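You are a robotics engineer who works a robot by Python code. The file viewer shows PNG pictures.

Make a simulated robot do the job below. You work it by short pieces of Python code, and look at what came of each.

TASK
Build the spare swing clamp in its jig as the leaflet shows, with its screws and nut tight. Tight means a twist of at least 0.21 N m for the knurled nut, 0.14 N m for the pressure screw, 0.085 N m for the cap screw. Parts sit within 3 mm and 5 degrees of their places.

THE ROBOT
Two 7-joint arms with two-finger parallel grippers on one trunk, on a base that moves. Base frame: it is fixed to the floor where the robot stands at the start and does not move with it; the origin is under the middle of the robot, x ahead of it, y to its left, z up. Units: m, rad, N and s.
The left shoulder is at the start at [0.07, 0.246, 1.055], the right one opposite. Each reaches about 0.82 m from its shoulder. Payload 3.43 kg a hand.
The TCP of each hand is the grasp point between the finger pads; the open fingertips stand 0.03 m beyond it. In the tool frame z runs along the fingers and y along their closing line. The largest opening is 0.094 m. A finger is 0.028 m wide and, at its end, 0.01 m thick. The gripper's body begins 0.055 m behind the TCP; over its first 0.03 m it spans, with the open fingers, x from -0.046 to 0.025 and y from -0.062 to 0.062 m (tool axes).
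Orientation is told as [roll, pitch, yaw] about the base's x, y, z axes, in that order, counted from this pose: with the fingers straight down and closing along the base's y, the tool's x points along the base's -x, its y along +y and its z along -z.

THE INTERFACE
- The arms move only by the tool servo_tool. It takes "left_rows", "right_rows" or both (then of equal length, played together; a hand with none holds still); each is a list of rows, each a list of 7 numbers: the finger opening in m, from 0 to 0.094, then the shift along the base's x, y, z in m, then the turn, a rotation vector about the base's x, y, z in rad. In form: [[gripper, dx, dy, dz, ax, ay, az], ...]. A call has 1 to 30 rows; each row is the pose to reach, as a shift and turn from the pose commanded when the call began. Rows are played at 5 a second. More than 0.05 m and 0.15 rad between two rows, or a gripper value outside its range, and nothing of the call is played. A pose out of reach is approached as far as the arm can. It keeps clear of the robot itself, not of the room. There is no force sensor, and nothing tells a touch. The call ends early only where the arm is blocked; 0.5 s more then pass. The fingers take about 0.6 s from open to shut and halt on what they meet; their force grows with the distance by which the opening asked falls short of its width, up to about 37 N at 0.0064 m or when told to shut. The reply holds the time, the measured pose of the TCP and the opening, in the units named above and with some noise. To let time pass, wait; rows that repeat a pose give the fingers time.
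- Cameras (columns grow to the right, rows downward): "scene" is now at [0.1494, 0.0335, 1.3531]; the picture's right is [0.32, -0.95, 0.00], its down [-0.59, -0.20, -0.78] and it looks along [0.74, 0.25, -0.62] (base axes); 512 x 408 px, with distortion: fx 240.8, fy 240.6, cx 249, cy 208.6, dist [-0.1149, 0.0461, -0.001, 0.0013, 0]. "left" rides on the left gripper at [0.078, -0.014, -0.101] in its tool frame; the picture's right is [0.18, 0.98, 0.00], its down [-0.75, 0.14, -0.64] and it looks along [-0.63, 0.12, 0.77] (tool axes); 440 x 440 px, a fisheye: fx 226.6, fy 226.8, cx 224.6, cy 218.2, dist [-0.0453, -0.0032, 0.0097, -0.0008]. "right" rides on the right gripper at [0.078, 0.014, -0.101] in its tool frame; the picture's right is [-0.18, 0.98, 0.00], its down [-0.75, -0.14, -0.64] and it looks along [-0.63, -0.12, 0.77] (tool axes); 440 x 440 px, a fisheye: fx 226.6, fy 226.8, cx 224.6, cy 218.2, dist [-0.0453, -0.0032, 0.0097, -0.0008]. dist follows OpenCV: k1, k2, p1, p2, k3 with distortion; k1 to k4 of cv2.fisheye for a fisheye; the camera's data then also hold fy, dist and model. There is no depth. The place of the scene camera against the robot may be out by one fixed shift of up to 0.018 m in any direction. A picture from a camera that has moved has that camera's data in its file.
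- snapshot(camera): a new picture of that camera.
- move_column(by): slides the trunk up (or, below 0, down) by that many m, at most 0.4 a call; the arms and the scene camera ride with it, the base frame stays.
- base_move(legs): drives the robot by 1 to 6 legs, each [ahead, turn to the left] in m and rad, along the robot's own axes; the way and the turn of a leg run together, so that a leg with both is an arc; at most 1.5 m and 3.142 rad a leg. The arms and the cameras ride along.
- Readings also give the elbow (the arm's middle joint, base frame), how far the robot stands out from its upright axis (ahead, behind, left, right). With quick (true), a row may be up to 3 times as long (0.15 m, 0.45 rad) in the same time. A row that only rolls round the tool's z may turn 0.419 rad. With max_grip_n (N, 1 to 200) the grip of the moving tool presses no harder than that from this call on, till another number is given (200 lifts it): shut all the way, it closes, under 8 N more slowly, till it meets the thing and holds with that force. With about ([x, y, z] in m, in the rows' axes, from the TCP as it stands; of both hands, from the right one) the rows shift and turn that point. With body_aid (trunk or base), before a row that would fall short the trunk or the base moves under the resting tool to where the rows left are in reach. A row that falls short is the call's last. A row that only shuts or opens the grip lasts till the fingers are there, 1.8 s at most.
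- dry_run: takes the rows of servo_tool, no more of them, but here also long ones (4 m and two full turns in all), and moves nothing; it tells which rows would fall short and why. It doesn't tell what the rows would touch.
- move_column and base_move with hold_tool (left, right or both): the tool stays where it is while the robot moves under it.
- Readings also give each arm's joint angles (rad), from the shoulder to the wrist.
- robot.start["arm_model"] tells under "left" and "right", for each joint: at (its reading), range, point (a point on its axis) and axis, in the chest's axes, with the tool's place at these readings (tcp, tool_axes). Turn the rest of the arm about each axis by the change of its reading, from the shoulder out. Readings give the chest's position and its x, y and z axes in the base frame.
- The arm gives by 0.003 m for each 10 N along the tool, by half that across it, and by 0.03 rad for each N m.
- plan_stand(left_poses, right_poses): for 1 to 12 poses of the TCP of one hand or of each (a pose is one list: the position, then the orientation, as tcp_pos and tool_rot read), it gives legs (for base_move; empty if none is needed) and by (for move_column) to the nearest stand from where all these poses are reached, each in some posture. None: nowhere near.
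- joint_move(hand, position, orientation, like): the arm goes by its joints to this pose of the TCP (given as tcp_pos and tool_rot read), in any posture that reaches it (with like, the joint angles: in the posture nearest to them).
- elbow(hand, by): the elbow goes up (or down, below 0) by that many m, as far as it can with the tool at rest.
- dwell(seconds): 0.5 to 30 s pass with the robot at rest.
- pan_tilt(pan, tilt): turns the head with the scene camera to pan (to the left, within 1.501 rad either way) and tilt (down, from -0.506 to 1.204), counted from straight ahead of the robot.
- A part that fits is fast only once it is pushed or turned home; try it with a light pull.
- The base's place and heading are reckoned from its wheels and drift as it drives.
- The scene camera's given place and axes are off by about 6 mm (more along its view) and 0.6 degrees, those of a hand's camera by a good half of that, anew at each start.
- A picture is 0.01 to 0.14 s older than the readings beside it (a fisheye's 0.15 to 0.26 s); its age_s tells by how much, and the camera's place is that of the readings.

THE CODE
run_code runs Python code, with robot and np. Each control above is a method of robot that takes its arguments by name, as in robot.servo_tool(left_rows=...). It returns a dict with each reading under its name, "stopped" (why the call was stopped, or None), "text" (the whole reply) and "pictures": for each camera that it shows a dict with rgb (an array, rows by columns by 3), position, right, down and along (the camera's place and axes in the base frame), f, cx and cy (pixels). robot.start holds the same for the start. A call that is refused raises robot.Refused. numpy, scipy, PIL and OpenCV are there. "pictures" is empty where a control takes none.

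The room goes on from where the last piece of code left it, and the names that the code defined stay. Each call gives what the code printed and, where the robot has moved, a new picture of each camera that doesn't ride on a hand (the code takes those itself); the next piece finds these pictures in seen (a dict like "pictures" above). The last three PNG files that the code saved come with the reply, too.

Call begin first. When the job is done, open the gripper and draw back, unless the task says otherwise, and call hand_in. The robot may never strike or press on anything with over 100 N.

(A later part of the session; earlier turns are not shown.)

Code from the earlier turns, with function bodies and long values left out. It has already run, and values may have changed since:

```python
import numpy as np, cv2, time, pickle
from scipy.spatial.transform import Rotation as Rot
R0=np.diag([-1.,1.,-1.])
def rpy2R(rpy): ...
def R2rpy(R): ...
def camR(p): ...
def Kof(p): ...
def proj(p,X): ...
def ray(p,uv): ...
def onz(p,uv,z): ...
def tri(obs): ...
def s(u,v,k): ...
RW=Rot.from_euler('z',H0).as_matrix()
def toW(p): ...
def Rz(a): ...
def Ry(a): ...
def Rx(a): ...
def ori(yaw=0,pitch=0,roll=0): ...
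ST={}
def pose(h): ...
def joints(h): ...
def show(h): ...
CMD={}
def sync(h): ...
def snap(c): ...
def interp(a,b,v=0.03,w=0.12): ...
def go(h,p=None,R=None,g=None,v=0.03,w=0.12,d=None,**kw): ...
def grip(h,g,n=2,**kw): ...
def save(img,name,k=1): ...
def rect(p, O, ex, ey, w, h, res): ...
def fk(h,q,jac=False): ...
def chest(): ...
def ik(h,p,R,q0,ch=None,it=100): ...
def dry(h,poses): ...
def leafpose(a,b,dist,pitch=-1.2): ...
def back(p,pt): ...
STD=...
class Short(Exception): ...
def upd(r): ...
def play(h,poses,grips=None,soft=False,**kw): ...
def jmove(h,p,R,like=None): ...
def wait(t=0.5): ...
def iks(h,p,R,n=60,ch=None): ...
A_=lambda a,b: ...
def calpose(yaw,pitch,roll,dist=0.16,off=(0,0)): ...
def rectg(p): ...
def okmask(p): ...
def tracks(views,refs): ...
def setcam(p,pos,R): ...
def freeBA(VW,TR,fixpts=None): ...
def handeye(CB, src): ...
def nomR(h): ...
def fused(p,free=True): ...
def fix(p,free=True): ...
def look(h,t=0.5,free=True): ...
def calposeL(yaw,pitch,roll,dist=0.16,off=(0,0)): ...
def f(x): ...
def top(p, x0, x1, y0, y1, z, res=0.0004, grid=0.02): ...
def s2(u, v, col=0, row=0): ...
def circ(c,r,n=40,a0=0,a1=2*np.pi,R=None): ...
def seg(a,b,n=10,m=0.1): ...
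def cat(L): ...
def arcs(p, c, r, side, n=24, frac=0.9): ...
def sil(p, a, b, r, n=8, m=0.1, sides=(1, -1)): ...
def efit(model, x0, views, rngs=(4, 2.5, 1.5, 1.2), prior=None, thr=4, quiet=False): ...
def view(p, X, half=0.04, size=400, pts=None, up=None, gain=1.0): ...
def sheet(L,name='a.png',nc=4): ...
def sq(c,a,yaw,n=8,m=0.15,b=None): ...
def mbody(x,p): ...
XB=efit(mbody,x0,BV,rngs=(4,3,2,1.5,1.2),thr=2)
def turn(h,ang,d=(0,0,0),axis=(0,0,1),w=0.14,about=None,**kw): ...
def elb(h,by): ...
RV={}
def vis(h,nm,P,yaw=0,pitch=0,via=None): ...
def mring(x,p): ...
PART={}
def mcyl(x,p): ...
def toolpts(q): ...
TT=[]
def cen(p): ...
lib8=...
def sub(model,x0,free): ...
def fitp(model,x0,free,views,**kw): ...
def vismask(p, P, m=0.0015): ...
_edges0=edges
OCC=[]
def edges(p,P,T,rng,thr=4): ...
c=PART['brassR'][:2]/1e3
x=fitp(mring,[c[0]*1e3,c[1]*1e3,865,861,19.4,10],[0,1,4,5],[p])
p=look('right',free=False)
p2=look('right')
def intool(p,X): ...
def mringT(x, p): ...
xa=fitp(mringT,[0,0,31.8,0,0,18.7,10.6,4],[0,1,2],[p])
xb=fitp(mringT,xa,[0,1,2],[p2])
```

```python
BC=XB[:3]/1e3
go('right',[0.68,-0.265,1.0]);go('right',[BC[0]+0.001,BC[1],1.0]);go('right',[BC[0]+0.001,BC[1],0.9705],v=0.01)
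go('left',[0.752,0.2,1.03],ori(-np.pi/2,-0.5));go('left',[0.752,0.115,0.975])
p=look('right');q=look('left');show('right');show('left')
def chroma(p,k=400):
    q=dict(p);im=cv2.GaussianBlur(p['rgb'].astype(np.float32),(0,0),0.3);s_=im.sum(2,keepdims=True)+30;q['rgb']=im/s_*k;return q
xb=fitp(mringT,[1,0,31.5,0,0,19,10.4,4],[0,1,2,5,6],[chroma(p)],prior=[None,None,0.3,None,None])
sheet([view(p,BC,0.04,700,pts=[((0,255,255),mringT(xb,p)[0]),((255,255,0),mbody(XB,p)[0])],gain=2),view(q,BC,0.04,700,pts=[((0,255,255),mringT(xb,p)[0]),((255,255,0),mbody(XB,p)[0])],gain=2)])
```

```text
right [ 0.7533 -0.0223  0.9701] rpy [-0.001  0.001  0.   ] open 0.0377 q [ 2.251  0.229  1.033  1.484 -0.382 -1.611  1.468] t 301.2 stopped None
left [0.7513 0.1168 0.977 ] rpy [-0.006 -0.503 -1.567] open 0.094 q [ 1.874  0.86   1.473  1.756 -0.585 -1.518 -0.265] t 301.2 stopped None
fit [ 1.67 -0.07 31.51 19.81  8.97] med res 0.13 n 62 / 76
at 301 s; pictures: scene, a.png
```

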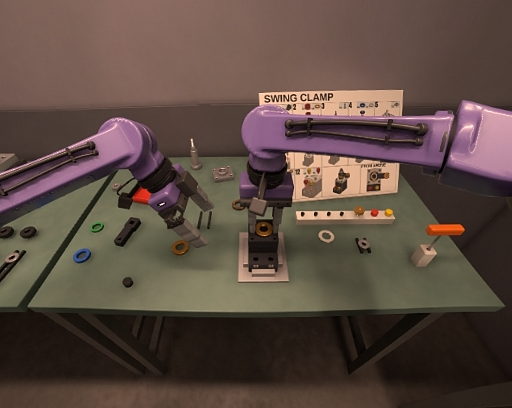

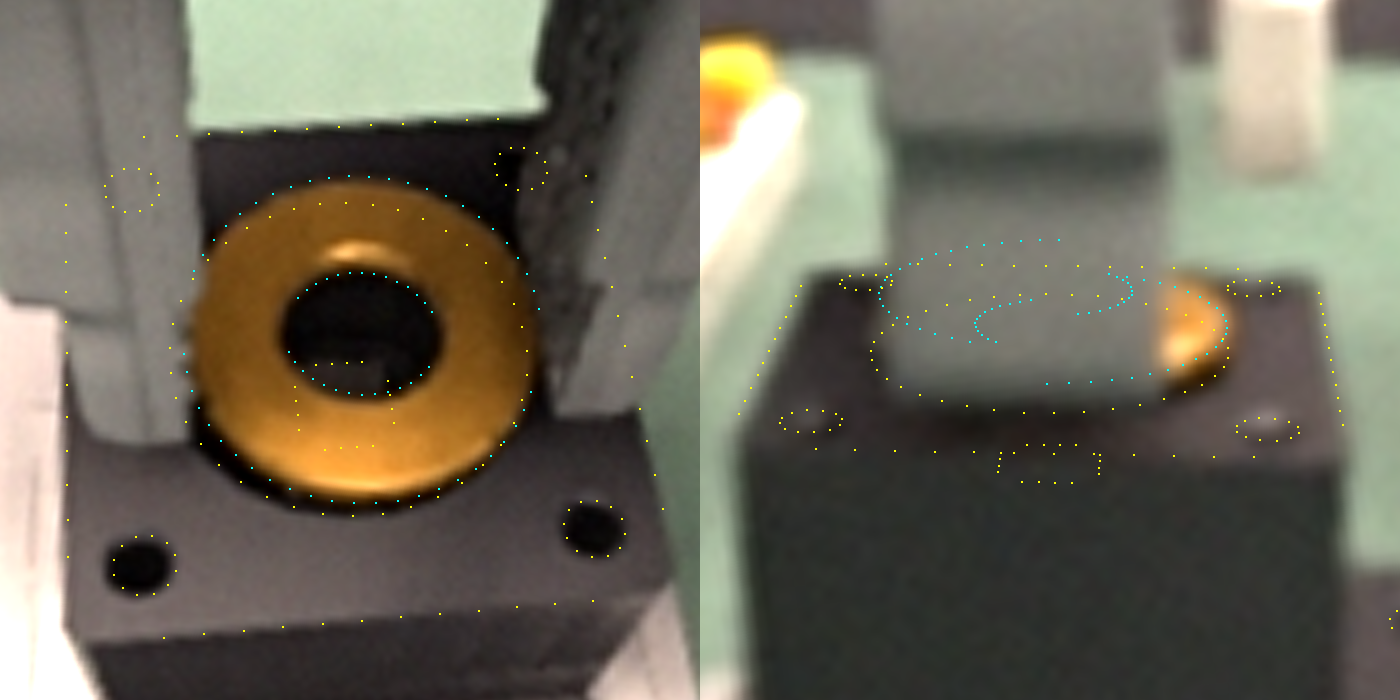

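```python
lib9=r'''
def occ_cyl(cf,r,z0,z1,m=0.0012):
    # hides points behind a vertical cylinder; cf(p)-> centre (x,y,zref)
    def oc(p,P):
        c=np.array(cf(p) if callable(cf) else cf);o=np.array(p['position']);ok=np.ones(len(P),bool)
        for z in np.linspace(z0,z1,max(2,int((z1-z0)/0.002)+1))+c[2]:
            t=(z-o[2])/(P[:,2]-o[2]);Q=o+(P-o)*t[:,None]
            ok&=~((np.hypot(Q[:,0]-c[0],Q[:,1]-c[1])<r+m)&(t<1.02))
        return ok
    return oc
def shifted(model,X):
    def m(d,p):
        P,T=model(X,p);c=np.array(XB[:3])/1e3;R=Rz(d[3]/1e3) if len(d)>3 else np.eye(3)
        return (P-c)@R.T+c+np.array(d[:3])/1e3,T@R.T
    return m
def bodyoff(p,occ=(),model=None,X=None,zs=0.5,quiet=True,rngs=(3,2,1.5,1.2)):
    OCC[:]=list(occ)
    try: d=efit(shifted(model or mbody,XB if X is None else X),[0,0,0,0],[p],rngs=rngs,prior=[2,2,zs,3],thr=2.5,quiet=quiet)
    finally: OCC[:]=[]
    return d
def corr(p,d):
    # picture with its pose corrected so that the body is where XB says
    c=np.array(XB[:3])/1e3;R=Rz(-d[3]/1e3);q=dict(p);f=lambda X: R@(np.array(X)-c-np.array(d[:3])/1e3)+c
    q['position']=f(p['position']);q['fp']=f(p['fp']);q['fR']=R@p['fR']
    for k in('right','down','along'): q[k]=R@p[k]
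    return q
def tpt(p,x): return p['fp']+p['fR']@(np.array(x[:3])/1e3)
'''
exec(lib9)
def meas_ring(h,x0,free=True):
    p=look(h,free=free)
    x=fitp(mringT,x0,[0,1,2,5,6],[chroma(p)],prior=[None,None,0.05,0.3,0.3],quiet=True)
    d=bodyoff(p,[occ_cyl(tpt(p,x),x0[5]/1e3,0,x0[7]/1e3)]);q=corr(p,d)
    e=tpt(q,x)*1e3-XB[:3]
    print('inhand',np.round(x[:3],2),'d',np.round(d,2),'ring-bore',np.round(e,2),'rpy',np.round(R2rpy(q['fR'])*1e3,1),'cmd',np.round(CMD[h][0]*1e3,2))
    return q,x,e
XR=[1.5,0,31.6,0,0,19.7,9.1,4]
q,x,e=meas_ring('right',XR)
for i in range(3):
    go('right',d=[-e[0]/1e3,-e[1]/1e3,(1.0-e[2])/1e3]);q,x,e=meas_ring('right',XR)
    if np.hypot(*e[:2])<0.2: break
sheet([view(q,BC,0.04,700,pts=[((0,255,255),mringT(x,q)[0]),((255,255,0),mbody(XB,q)[0])],gain=2),view(q,BC,0.03,700,gain=3)])
```

```text
inhand [ 1.74 -0.1  31.6 ] d [-0.25  0.39  0.76  1.11] ring-bore [-0.22 -1.61  1.84] rpy [-1.1  1.6 -1. ] cmd [753.41 -20.37 970.5 ]
inhand [ 1.7  -0.05 31.6 ] d [-0.45  0.69  0.24 -0.13] ring-bore [0.23 0.18 1.35] rpy [-0.7  1.8  0.4] cmd [753.63 -18.76 969.66]
inhand [ 1.61 -0.07 31.6 ] d [-0.53  0.58  0.14  0.16] ring-bore [0.3  0.2  1.35] rpy [-0.7  1.8  0.2] cmd [753.39 -18.94 969.31]
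inhand [ 1.91 -0.08 31.6 ] d [ 0.09  0.26 -0.04  0.92] ring-bore [-0.79 -0.19  1.05] rpy [-1.3  1.7 -0.8] cmd [753.09 -19.14 968.96]
at 305 s; pictures: scene, a.png
```

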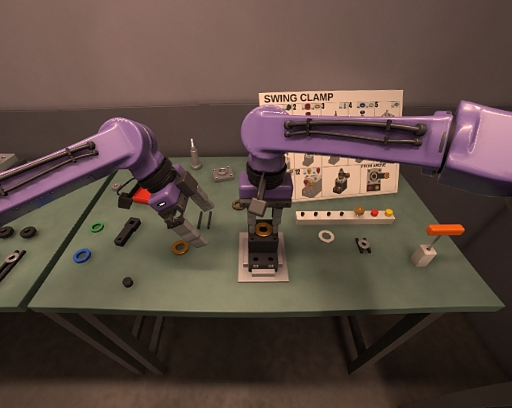

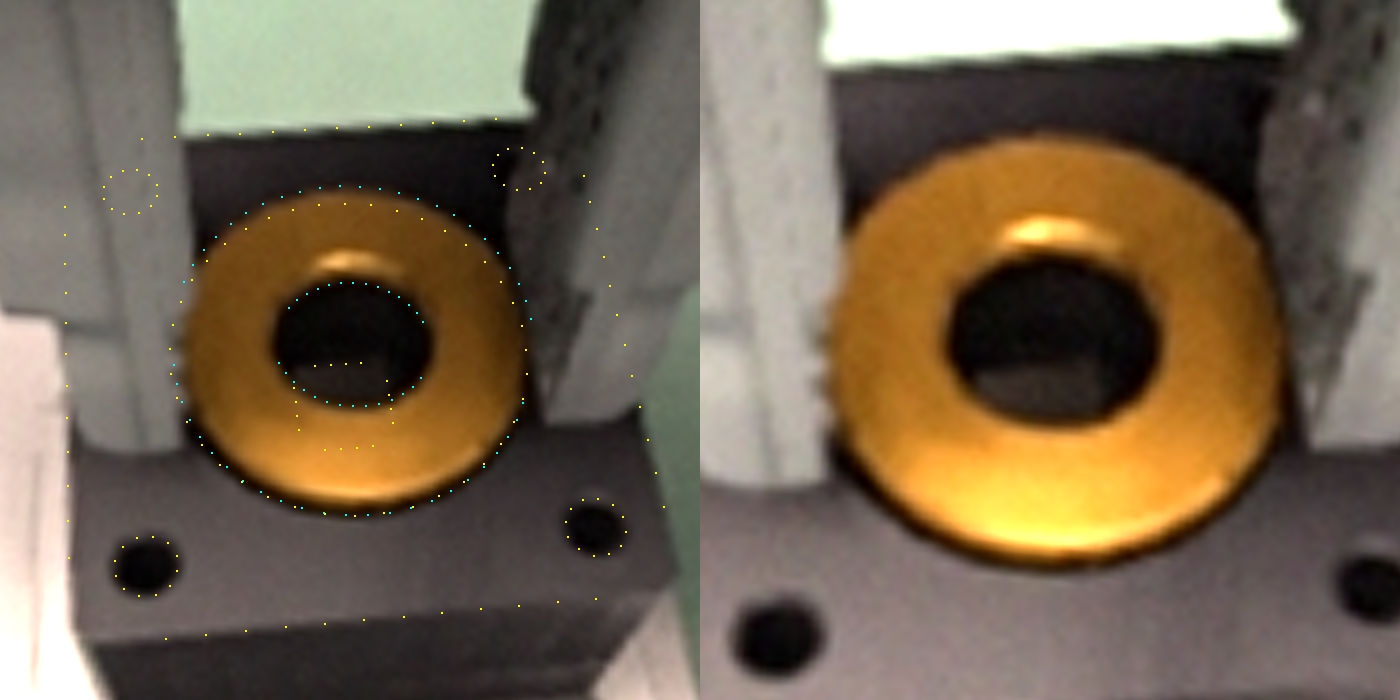

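```python
go('right',d=[0.0002,0.0001,-0.0015]);q,x,e=meas_ring('right',XR,False)
go('right',d=[0,0,-0.0012]);q,x,e=meas_ring('right',XR,False)
go('right',d=[0,0,-0.001]);q,x,e=meas_ring('right',XR,False)
ql=look('left')
sheet([view(q,BC,0.03,700,gain=3),view(ql,BC,0.04,700,gain=2)])
```

```text
inhand [ 1.79 -0.08 31.6 ] d [-0.6   0.64  0.33 -0.03] ring-bore [-0.29 -0.18 -0.61] rpy [-1.6  1.9 -0.1] cmd [753.29 -19.04 967.46]
inhand [ 1.76 -0.17 31.6 ] d [-0.12  0.57 -0.59  1.17] ring-bore [-0.05 -0.24 -1.27] rpy [-0.  -0.1 -0.8] cmd [753.29 -19.04 966.26]
inhand [ 1.74 -0.09 31.6 ] d [-0.2   0.59 -0.53  1.1 ] ring-bore [-0.05 -0.14 -1.3 ] rpy [ 0.2  0.  -0.8] cmd [753.29 -19.04 965.26]
at 308 s; pictures: scene, a.png
```

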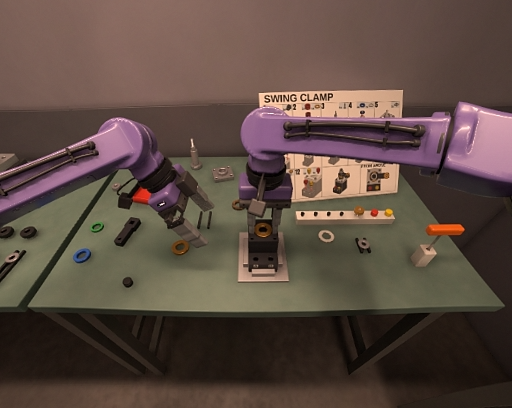

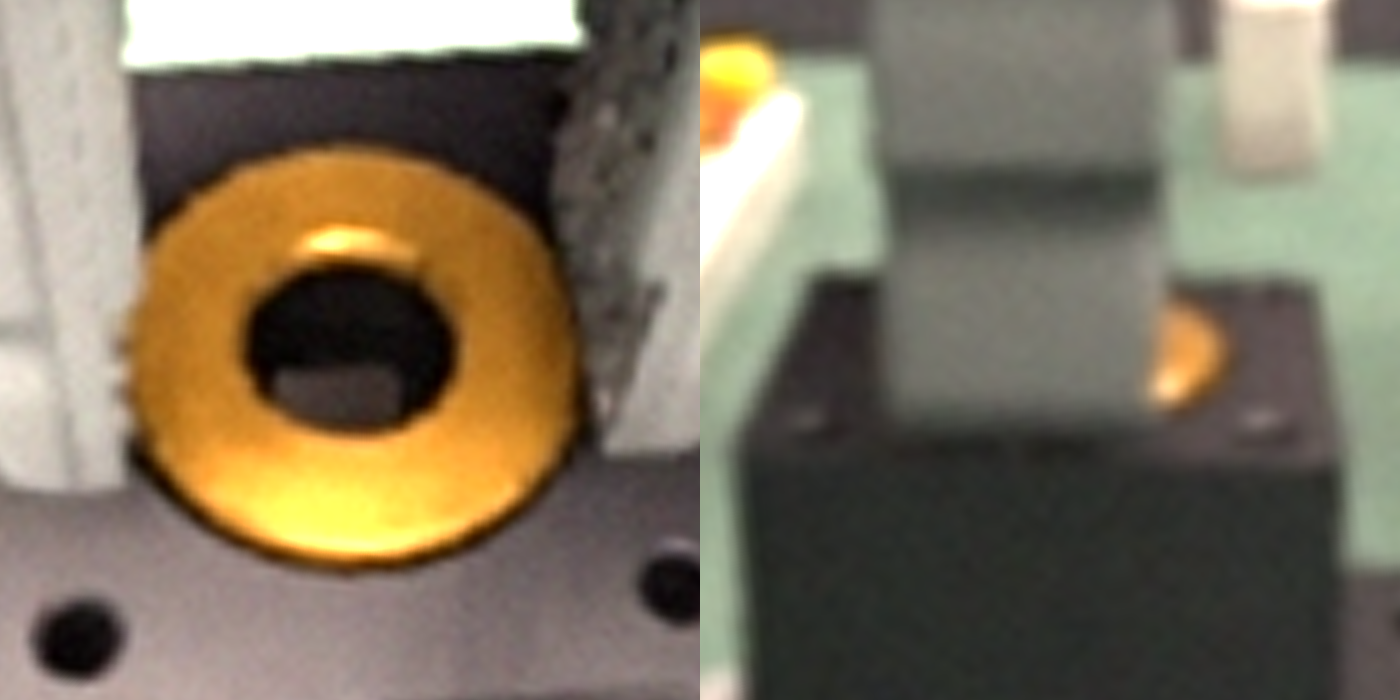

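```python
go('right',d=[0,0,0.001]);wait(0.5)
grip('right',0.06,n=3)
p1=look('right');go('right',d=[0,0,0.02]);go('right',[BC[0]+0.055,BC[1]+0.005,0.99],g=0.094);p2=look('right')
sheet([view(p1,BC,0.03,600,gain=3),view(p2,BC,0.03,600,gain=3)])
x=fitp(mring,[XB[0],XB[1],890,886,19.5,10],[0,1,2,3],[chroma(p2)],rngs=(8,5,3,2))
```

```text
fit [753.43 -19.66 896.   891.94] med res 0.30 n 73 / 76
at 313 s; pictures: scene, a.png
```

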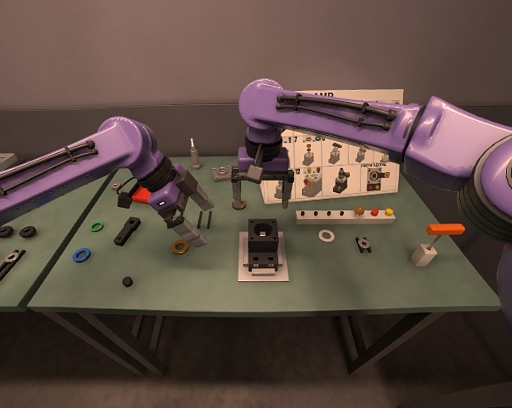

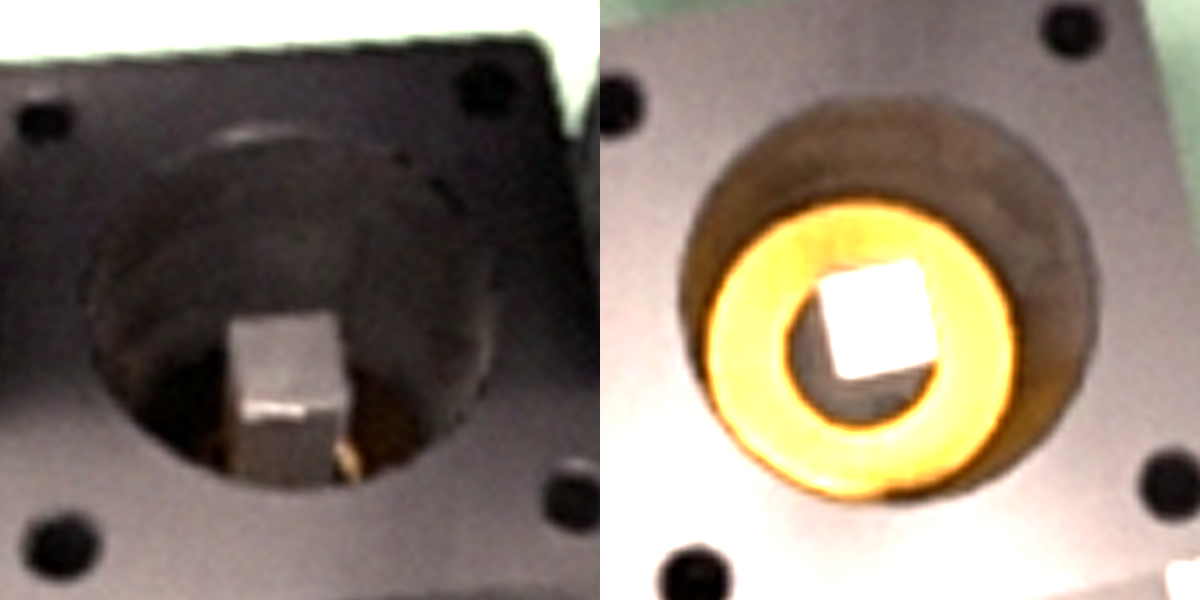

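```python
lib10=r'''
TW=np.zeros(3)
def toW(p):
    q=dict(p)
    for k in ['right','down','along']: q[k]=RW.T@np.array(p[k],float)
    q['position']=RW.T@(np.array(p['position'],float)-TW)
    return q
def pose(h): return RW.T@(np.array(ST[h+'_tcp_pos'])-TW), RW.T@rpy2R(ST[h+'_tool_rot'])
def chest(): return RW.T@(np.array(ST['chest position'])-TW),RW.T@np.array(ST['chest axes']).T
def jmove(h,p,R,like=None):
    kw={} if like is None else {'like':[float(x) for x in like]}
    r=upd(robot.joint_move(hand=h,position=list(map(float,RW@np.array(p)+TW)),orientation=list(map(float,R2rpy(RW@R))),**kw))
    extra={k:v for k,v in r.items() if k not in STD}
    if r['stopped'] or extra: print('!!',r['stopped'],extra)
    CMD[h]=(np.array(p,float),R)
    if r['stopped']: sync(h); raise Short()
    return r
def fsync(h):
    wait(0.5);c,Rc=chest();fp,fR=fk(h,joints(h));p,R=pose(h)
    CMD[h]=(0.6*p+0.4*(Rc@fp+c),Rot.from_matrix([R,Rc@fR]).mean().as_matrix())
def relocate(d):
    # the body was seen displaced by d (mm, mrad): move W so that it is at XB again
    global RW,TW
    c=np.array(XB[:3])/1e3;R=Rz(d[3]/1e3);t=c+np.array([d[0],d[1],0])/1e3-R@c   # Wold = R Wnew + t
    TW=TW+RW@t;RW=RW@R
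    for h in CMD: CMD[h]=(R.T@(CMD[h][0]-t),R.T@CMD[h][1])
def drive(dx):
    r=upd(robot.base_move(legs=[[dx,0]]));print(r['stopped'],{k:v for k,v in r.items() if k not in STD})
    fsync('left');fsync('right');print('chest',chest()[0],R2rpy(chest()[1]@R0))
def column(by,**kw):
    r=upd(robot.move_column(by=by,**kw));print(r['stopped'],{k:v for k,v in r.items() if k not in STD});fsync('left');fsync('right')
'''
exec(lib10)
go('right',[0.72,-0.1,1.06]);go('right',[0.64,-0.22,1.08])
go('left',[0.752,0.2,1.04]);go('left',[0.66,0.22,1.05],ori(0,0))
column(0.03)
drive(0.21);show('left');show('right')
```

```text
None {}
None {}
chest [0.4572 0.002  1.0708] [-0.      0.0002  0.0016]
left [0.8674 0.2236 1.0815] rpy [-0.002 -0.001  0.005] open 0.094 q [ 2.581  0.939  1.028  1.972 -0.264 -2.04   1.588] t 326.1 stopped None
right [ 0.8478 -0.2204  1.1101] rpy [ 0.001 -0.002  0.001] open 0.0941 q [ 2.716  0.934  0.969  1.976 -0.15  -2.098  1.602] t 326.1 stopped None
at 326 s; pictures: scene
```

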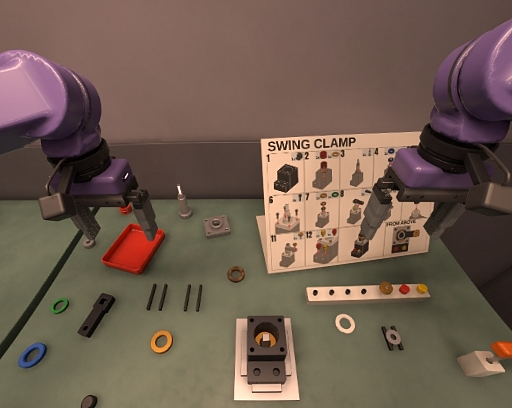

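```python
print(dry('left',[([1.0,0.33,1.0],ori(0)),([1.12,0.377,0.96],ori(0)),([1.12,0.377,0.90],ori(0))]))
print(dry('left',[([0.80,0.0,1.05],ori(-0.8)),([0.7524,-0.02,0.97],ori(-0.8)),([0.7524,-0.02,0.97],ori(-np.pi/2)),([0.7524,-0.02,0.97],ori(0))]))
go('right',[0.84,-0.3,1.12])
go('left',[0.79,0.0,1.05],ori(-0.8));go('left',BC+Rz(-0.8)@[0.04,0,0.06]);p=look('left');show('left')
d=bodyoff(p,quiet=False,rngs=(8,5,3,2,1.5));sheet([view(p,BC,0.06,500,pts=mbody(XB,corr(p,d))[0][:0] if 0 else shifted(mbody,XB)(d,p)[0],gain=1.5)])
```

```text
every row is in reach
every row is in reach
left [ 0.7797 -0.051   0.9967] rpy [ 0.    -0.002 -0.801] open 0.094 q [ 2.25   0.204  1.375  1.922 -0.476 -1.587  1.239] t 331.2 stopped None
fit [-2.09  1.15 -0.19 -0.3 ] med res 0.22 n 179 / 180
at 331 s; pictures: scene, a.png
```

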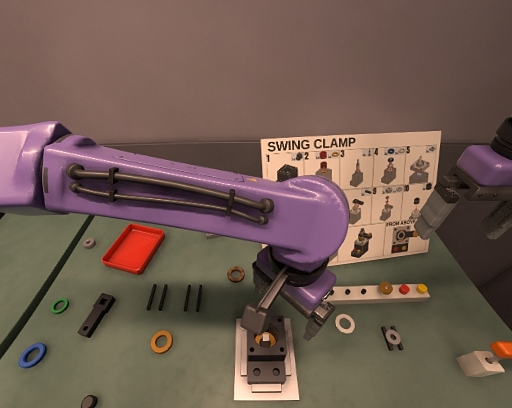

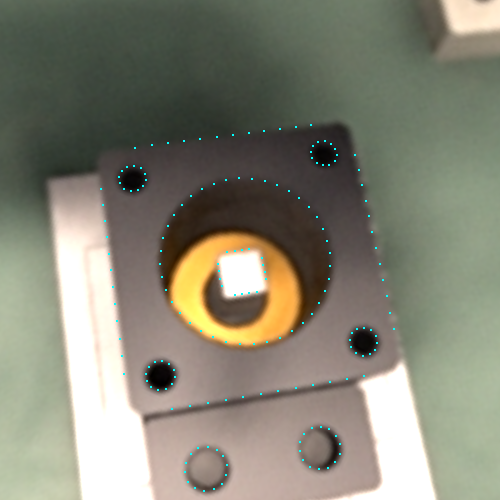

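```python
relocate(d)
go('left',[0.8,0.05,1.04]);go('left',[0.98,0.36,1.0],ori(0))
vis('left','s1',[1.07,0.385,0.94],0)
vis('left','s2',[1.115,0.37,0.945],0)
show('left')
X0=[1122,383,883,861,17,11]
PART['spring']=fitp(mring,X0,[0,1,2,4],[chroma(RV['s1']),chroma(RV['s2'])],rngs=(8,5,3,2))
def mspring(x,p):
    cx,cy,zt,zb,ro,ri=np.array(x)/1e3
    return cat([arcs(p,[cx,cy,zt],ro,-1),arcs(p,[cx,cy,zb],ro,1)])
PART['spring']=fitp(mspring,PART['spring'],[0,1,2,4],[chroma(RV['s1']),chroma(RV['s2'])],rngs=(4,3,2))
sheet([view(RV[k],[1.122,0.383,0.872],0.035,500,pts=mspring(PART['spring'],RV[k])[0],gain=1.5) for k in('s1','s2')])
```

```text
left [1.1127 0.3701 0.9456] rpy [-0.003  -0.002  -0.0037] open 0.094 q [ 1.871  0.579  1.098  0.77  -0.581 -1.871  0.716] t 339.2 stopped None
fit [1124.75  386.6   881.64   16.56] med res 0.31 n 152 / 152
fit [1124.98  386.78  879.47   16.82] med res 0.26 n 96 / 96
at 339 s; pictures: scene, a.png
```

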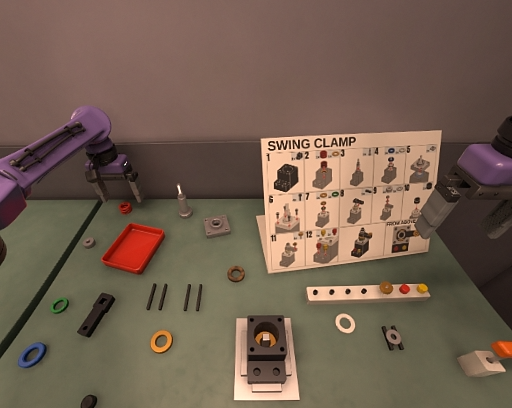

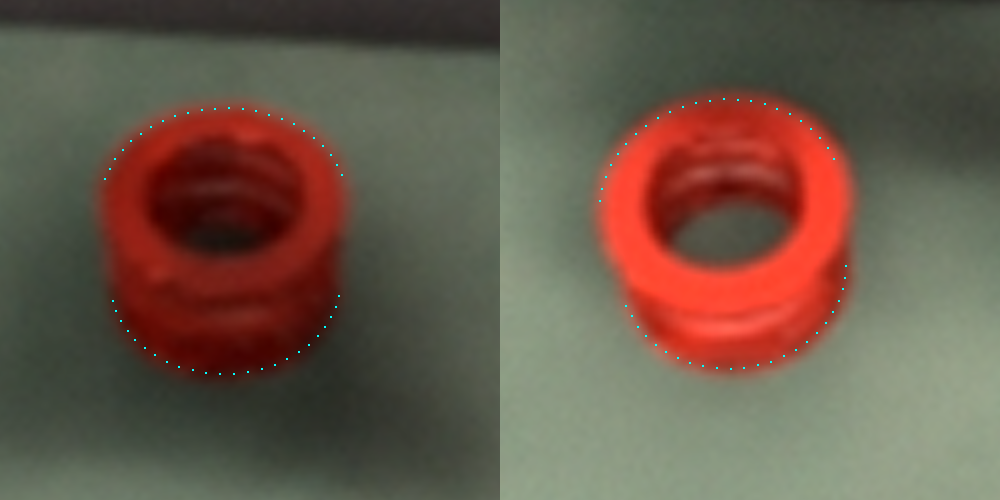

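```python
c=PART['spring'][:2]/1e3
go('left',[c[0],c[1],0.93],g=0.055);go('left',[c[0],c[1],0.9045],v=0.01)
p=look('left');x=fitp(mspring,PART['spring'],[0,1],[chroma(p)]);print(p['fp'])
go('left',d=np.r_[x[:2]/1e3-p['fp'][:2],0],g=0.042)
grip('left',0.0,n=6,max_grip_n=12);show('left')
p=look('left',free=False);print(p['fp'])
go('left',d=[-0.01,0,0.04],v=0.01);p2=look('left');show('left')
XS=[0,0,43.5,0,0,16.8,10.5,19]
def mspringT(x,p):
    c=p['fp']+p['fR']@(np.array(x[:3])/1e3);R=p['fR']@Rot.from_rotvec([x[3]/1e3,x[4]/1e3,0]).as_matrix()@R0
    q={'position':(np.array(p['position'])-c)@R}
    P,T=mspring([0,0,x[7],0,x[5],x[6]],q);return P@R.T+c,T@R.T
xa=fitp(mspringT,XS,[0,1],[chroma(p)]);xb=fitp(mspringT,XS,[0,1],[chroma(p2)])
sheet([view(q,tpt(q,[0,0,33]),0.035,500,pts=mspringT(x,q)[0],gain=1.5) for q,x in((p,xa),(p2,xb))])
```

```text
fit [1125.02  386.6 ] med res 0.32 n 40 / 48
[1.1241 0.3872 0.9041]
left [1.1246 0.386  0.9035] rpy [-0.003  -0.002  -0.0037] open 0.033 q [ 1.772  0.531  1.084  0.63  -0.593 -1.799  0.597] t 344.8 stopped None
[1.1244 0.3857 0.9034]
left [1.1146 0.3839 0.9426] rpy [-0.003  -0.002  -0.0037] open 0.033 q [ 1.869  0.574  1.063  0.719 -0.553 -1.868  0.665] t 347.4 stopped None
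fit [ 0.75 -0.09] med res 0.20 n 36 / 48
fit [0.82 0.16] med res 0.29 n 37 / 48
at 347 s; pictures: scene, a.png
```

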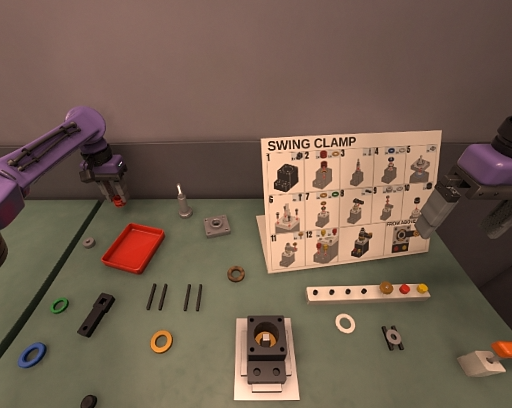

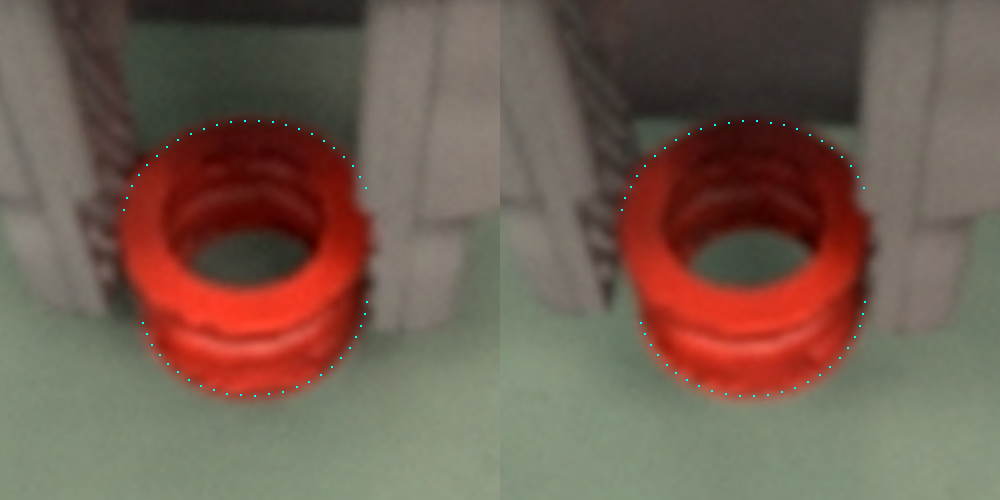

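```python
go('left',[1.0,0.35,1.02]);go('left',[0.80,0.05,1.02],ori(-0.8));go('left',[BC[0],BC[1],1.0]);go('left',[BC[0],BC[1],0.983],v=0.01)
def meas(h,model,x0,r,hgt,free=True,feat=chroma,fr=[0,1],tgt=None,occ=(),bm=None,BX=None):
    p=look(h,free=free)
    x=fitp(model,x0,fr,[feat(p)],quiet=True) if fr else np.array(x0,float)
    d=bodyoff(p,[occ_cyl(tpt(p,x),r,0,hgt)]+list(occ),bm,BX);q=corr(p,d)
    e=tpt(q,x)*1e3-(XB[:3] if tgt is None else np.array(tgt))
    print('inhand',np.round(x[:3],2),'d',np.round(d,2),'err',np.round(e,2),'rpy',np.round(R2rpy(q['fR'])*1e3,1),'cmd',np.round(CMD[h][0]*1e3,2))
    return q,x,e
XS=xb
for i in range(3):
    q,x,e=meas('left',mspringT,XS,0.017,0.02)
    if np.hypot(*e[:2])<0.4: break
    go('left',d=[-e[0]/1e3,-e[1]/1e3,0])
sheet([view(q,BC,0.04,600,pts=[((0,255,255),mspringT(x,q)[0]),((255,255,0),mbody(XB,q)[0])],gain=2)])
```

```text
inhand [ 1.87  1.2  43.5 ] d [ 0.44  0.08 -1.11  1.09] err [-1.28  1.45  4.69] rpy [  -1.4    2.4 -804.3] cmd [752.41 -20.37 983.  ]
inhand [ 1.96  0.88 43.5 ] d [ 0.53 -0.68 -1.46  1.95] err [-0.47  0.28  4.97] rpy [  -1.8    1.9 -804.2] cmd [753.69 -21.82 983.  ]
inhand [ 0.7  -0.94 43.5 ] d [ 0.74 -0.73 -1.1   1.33] err [-0.95 -1.95  4.61] rpy [  -1.8    1.8 -803.6] cmd [754.16 -22.1  983.  ]
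at 358 s; pictures: scene, a.png
```

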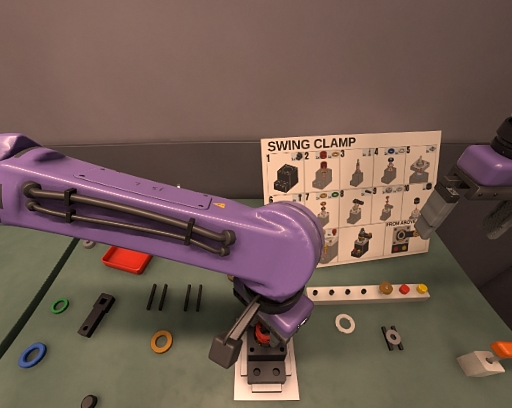

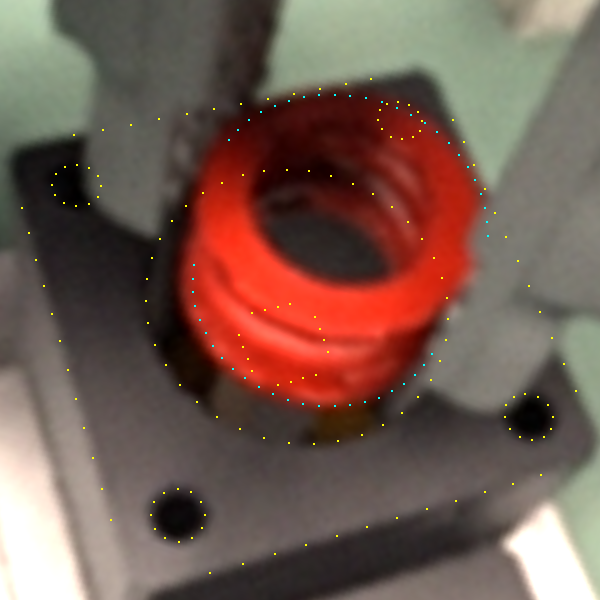

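```python
def tview(p,x,half=0.03,size=500,pts=None,gain=1.5):
    return view(p,tpt(p,x),half,size,pts=pts,up=-p['fR'][:,2]-p['fR'][:,0],gain=gain)
xt=fitp(mspringT,XS,[0,1,2,3,4],[chroma(q)],rngs=(5,3,2,2),prior=[None,None,1,None,None])
sheet([tview(p2,[0,0,33]),tview(q,[0,0,33],pts=mspringT(XS,q)[0]),tview(q,[0,0,33],pts=mspringT(xt,q)[0])]);show('left')
```

```text
fit [  5.56  -0.29  37.56   2.21 136.66] med res 0.24 n 37 / 48
left [ 0.7549 -0.0207  0.9836] rpy [-0.001   0.003  -0.8017] open 0.033 q [ 2.265  0.304  1.375  2.094 -0.51  -1.541  1.281] t 357.8 stopped None
at 358 s; pictures: a.png
```

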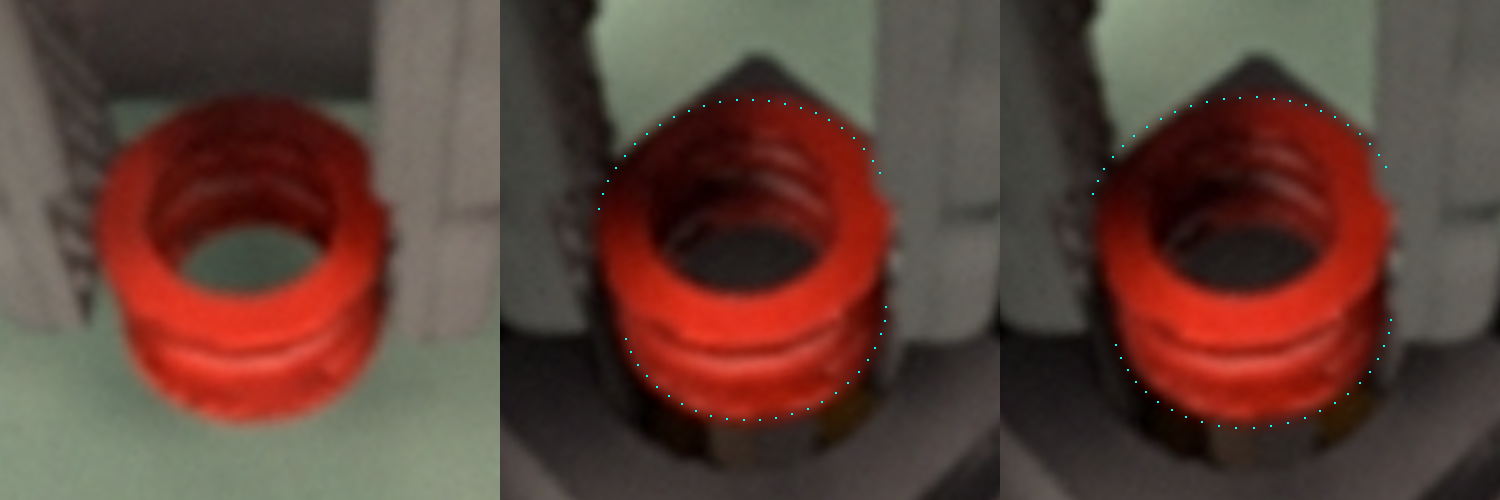

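```python
def servo(h,model,X,r,hgt,zt,tol=0.35,n=4,gain=0.8,**kw):
    for i in range(n):
        q,x,e=meas(h,model,X,r,hgt,fr=[],**kw)
        if np.hypot(*e[:2])<tol and abs(e[2]-zt)<0.8 or i==n-1: break
        go(h,d=np.array([-e[0],-e[1],zt-e[2]])*gain/1e3,v=0.005)
    return q,x,e
q,x,e=servo('left',mspringT,XS,0.017,0.02,3,tol=0.5)
go('left',d=[0,0,-(e[2]+12)/1e3],v=0.003)
q,x,e=meas('left',mspringT,XS,0.017,0.02,fr=[])
if np.hypot(*e[:2])<1.3 and e[2]<-10:
    grip('left',0.06,n=3)
    go('left',d=[0,0,0.02]);go('left',BC+Rz(-0.8)@[0.06,0.005,0.055],g=0.094);p2=look('left')
    sheet([view(q,BC,0.03,500,gain=2),view(p2,BC,0.03,500,gain=2)])
    x=fitp(mring,[XB[0],XB[1],914,914,17,10.5],[0,1,2,3],[chroma(p2)],rngs=(8,5,3,2))
```

```text
inhand [ 0.82  0.16 43.5 ] d [ 0.53 -0.2  -1.37  2.35] err [1.13 0.6  4.84] rpy [  -2.1    2.4 -805.2] cmd [755.11 -20.15 983.  ]
inhand [ 0.82  0.16 43.5 ] d [ 0.42 -0.37 -1.22  2.73] err [0.41 0.12 2.96] rpy [  -3.     2.6 -804.7] cmd [754.21 -20.63 981.53]
inhand [ 0.82  0.16 43.5 ] d [-0.23 -0.18 -0.87  3.84] err [  0.49   0.67 -11.76] rpy [  -2.3    2.2 -806.4] cmd [754.21 -20.63 966.57]
fit [753.66 -20.35 913.3  899.63] med res 0.38 n 75 / 76
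at 365 s; pictures: scene, a.png
```

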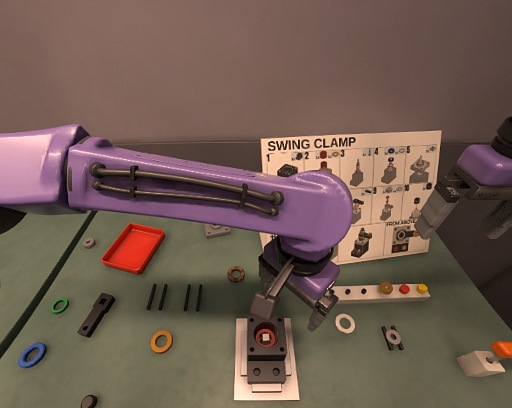

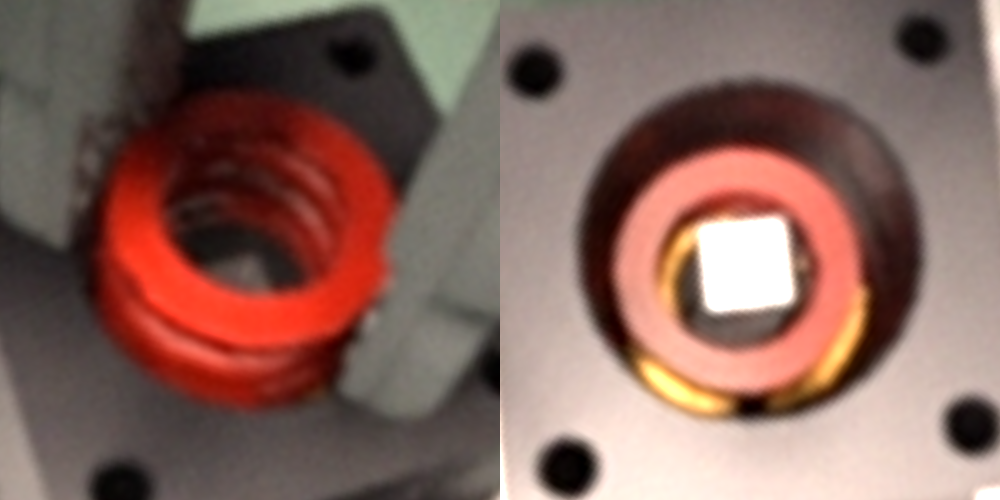

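```python
go('left',[0.82,0.05,1.05]);go('left',[0.98,0.2,1.05],ori(0,-0.3))
vis('left','r1',[1.04,0.195,1.0],0,-0.45)
vis('left','r2',[1.07,0.26,1.0],-0.9,-0.3,via=1.04)
vis('left','r3',[1.10,0.195,1.03],0,0,via=1.05)
show('left')
sheet([view(RV['r1'],[1.105,0.195,0.92],0.07,600,gain=1.3),view(RV['r2'],[1.105,0.195,0.92],0.07,600,gain=1.3),view(RV['r3'],[1.105,0.195,0.92],0.05,600,gain=1.3)])
```

```text
left [1.0991 0.1943 1.0278] rpy [-0.001   0.002  -0.0057] open 0.0943 q [ 2.053  0.316  1.051  0.864 -0.347 -1.974  1.08 ] t 379.4 stopped None
at 379 s; pictures: scene, a.png
```

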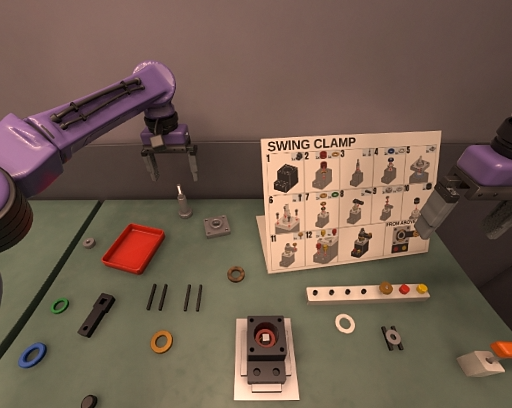

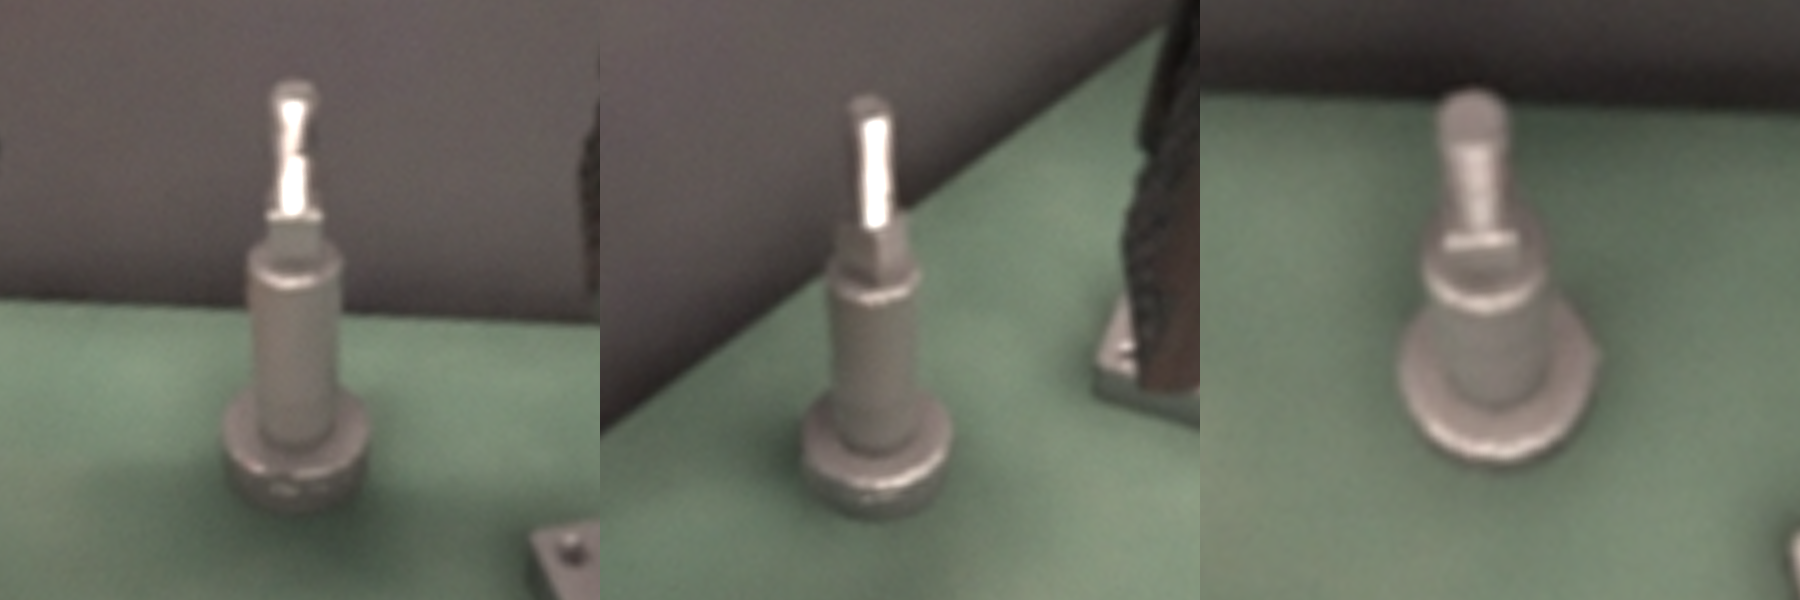

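```python
def mrodL(x,q):
    # local rod, bottom centre at origin: rp,hp,rs,hs,a,hq,rt,ht,yaw (mm,mrad)
    rp,hp,rs,hs,a,hq,rt,ht,yaw=np.array(x)/1e3
    o=np.array(q['position']);L=[arcs(q,[0,0,0],rp,1,20),sil(q,[0,0,0],[0,0,hp],rp,3,0.2),sil(q,[0,0,hp+0.014],[0,0,hs],rs,10),sil(q,[0,0,hq+0.005],[0,0,ht],rt,8),arcs(q,[0,0,ht],rt,-1,8,0.7)]
    az=np.arctan2(o[1],o[0])
    for sg in(1,-1): L.append(circ([0,0,hp],rp,5,az+sg*1.6,az+sg*2.2))
    for sg in(1,-1): L.append(circ([0,0,hs],rs,3,az+sg*1.6,az+sg*2.1))
    K=np.array([Rz(yaw)@[sx*a,sy*a,0] for sx,sy in[(1,1),(-1,1),(-1,-1),(1,-1)]]);lat=K@[-np.sin(az),np.cos(az),0]
    for k in(lat.argmax(),lat.argmin()): L.append(seg(K[k]+[0,0,hs+0.005],K[k]+[0,0,hq],4))
    return cat(L)
def mrod(x,p):
    c=np.array(x[:3])/1e3;P,T=mrodL(x[3:],{'position':np.array(p['position'])-c});return P+c,T
X0=[1105,196,861,18.5,12,11,65,6,77,5,108,0]
VV=[RV['r1'],RV['r2'],RV['r3']]
x=fitp(mrod,X0,[0,1],VV,rngs=(8,5,3,2),thr=2)
x=fitp(mrod,x,[0,1,3,4,5,6,7,9,10],VV,rngs=(4,3,2,1.5),thr=2,prior=[None,None,None,2,None,3,1,None,None]);PART['rod']=x
sheet([view(p,[1.105,0.195,0.92],0.07,600,gain=1.3,pts=np.vstack([mrod(x,p)[0],sq([x[0]/1e3,x[1]/1e3,(861+x[8])/1e3],x[7]/1e3,0,4,0)[0],circ([x[0]/1e3,x[1]/1e3,(861+x[6])/1e3],x[5]/1e3,20)[0]])) for p in VV])
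```

```text
fit [1111.93  197.01] med res 0.39 n 268 / 282
fit [1111.64  197.     18.43   15.61   10.94   65.86    5.86    3.34  109.03] med res 0.29 n 260 / 282
at 379 s; pictures: a.png
```

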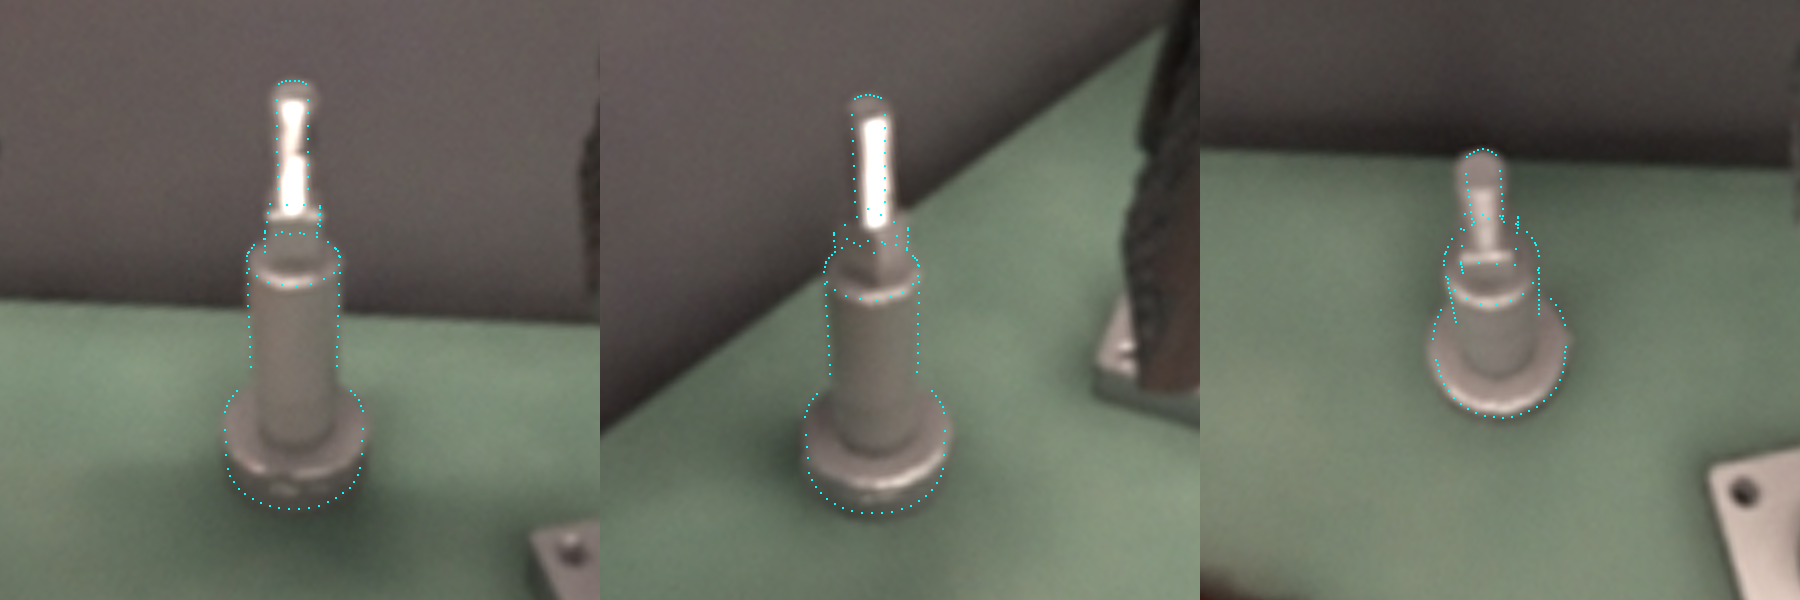

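```python
c=PART['rod'][:2]/1e3
go('left',[c[0],c[1],1.02],ori(0),g=0.04);go('left',[c[0],c[1],0.9598],v=0.01)
p=look('left');XRD=PART['rod'].copy();XRD[3]=19.2;XRD[9]=4.9;XRD[8]=79
x=fitp(mrod,XRD,[0,1],[p],thr=2);print(p['fp'])
sheet([view(p,[c[0],c[1],0.92],0.05,500,gain=1.3,pts=mrod(x,p)[0])])
```

```text
fit [1114.77  198.17] med res 0.27 n 75 / 94
[1.1111 0.1968 0.9595]
at 384 s; pictures: scene, a.png
```

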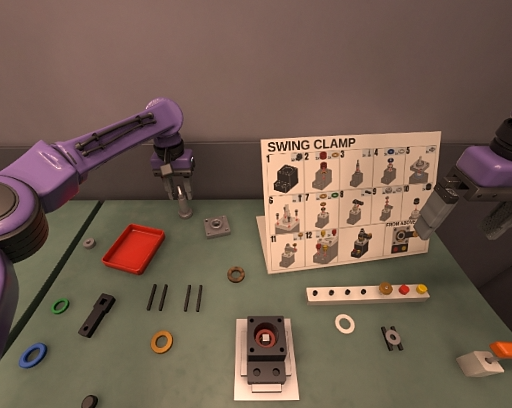

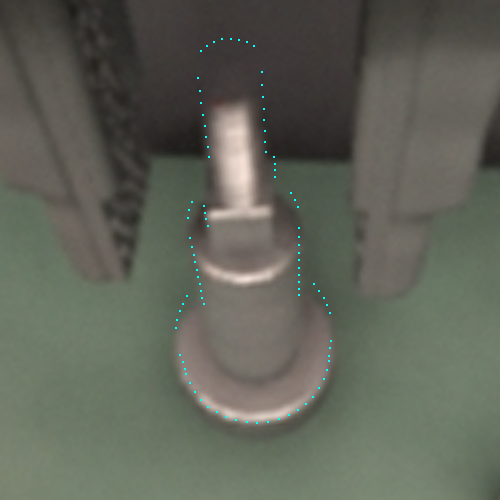

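```python
go('left',d=[0.0005,0.0006,-0.0003],g=0.02)
grip('left',0.0,n=6,max_grip_n=25);show('left')
p=look('left',free=False);print(p['fp'])
go('left',d=[0,0,0.02],v=0.005);go('left',d=[-0.03,0,0.04],v=0.02);p2=look('left');show('left')
sheet([tview(q,[0,0,60],0.04,600) for q in(p,p2)]);RODP=[p,p2]
```

```text
left [1.1106 0.1969 0.9596] rpy [-0.002   0.004  -0.0007] open 0.0117 q [ 1.934  0.323  1.044  0.873 -0.475 -1.817  1.005] t 386.9 stopped None
[1.1108 0.1967 0.9593]
left [1.0813 0.1964 1.0186] rpy [-0.003   0.004  -0.0007] open 0.0117 q [ 2.08   0.401  1.052  1.035 -0.4   -1.913  1.124] t 390.6 stopped None
at 391 s; pictures: scene, a.png
```

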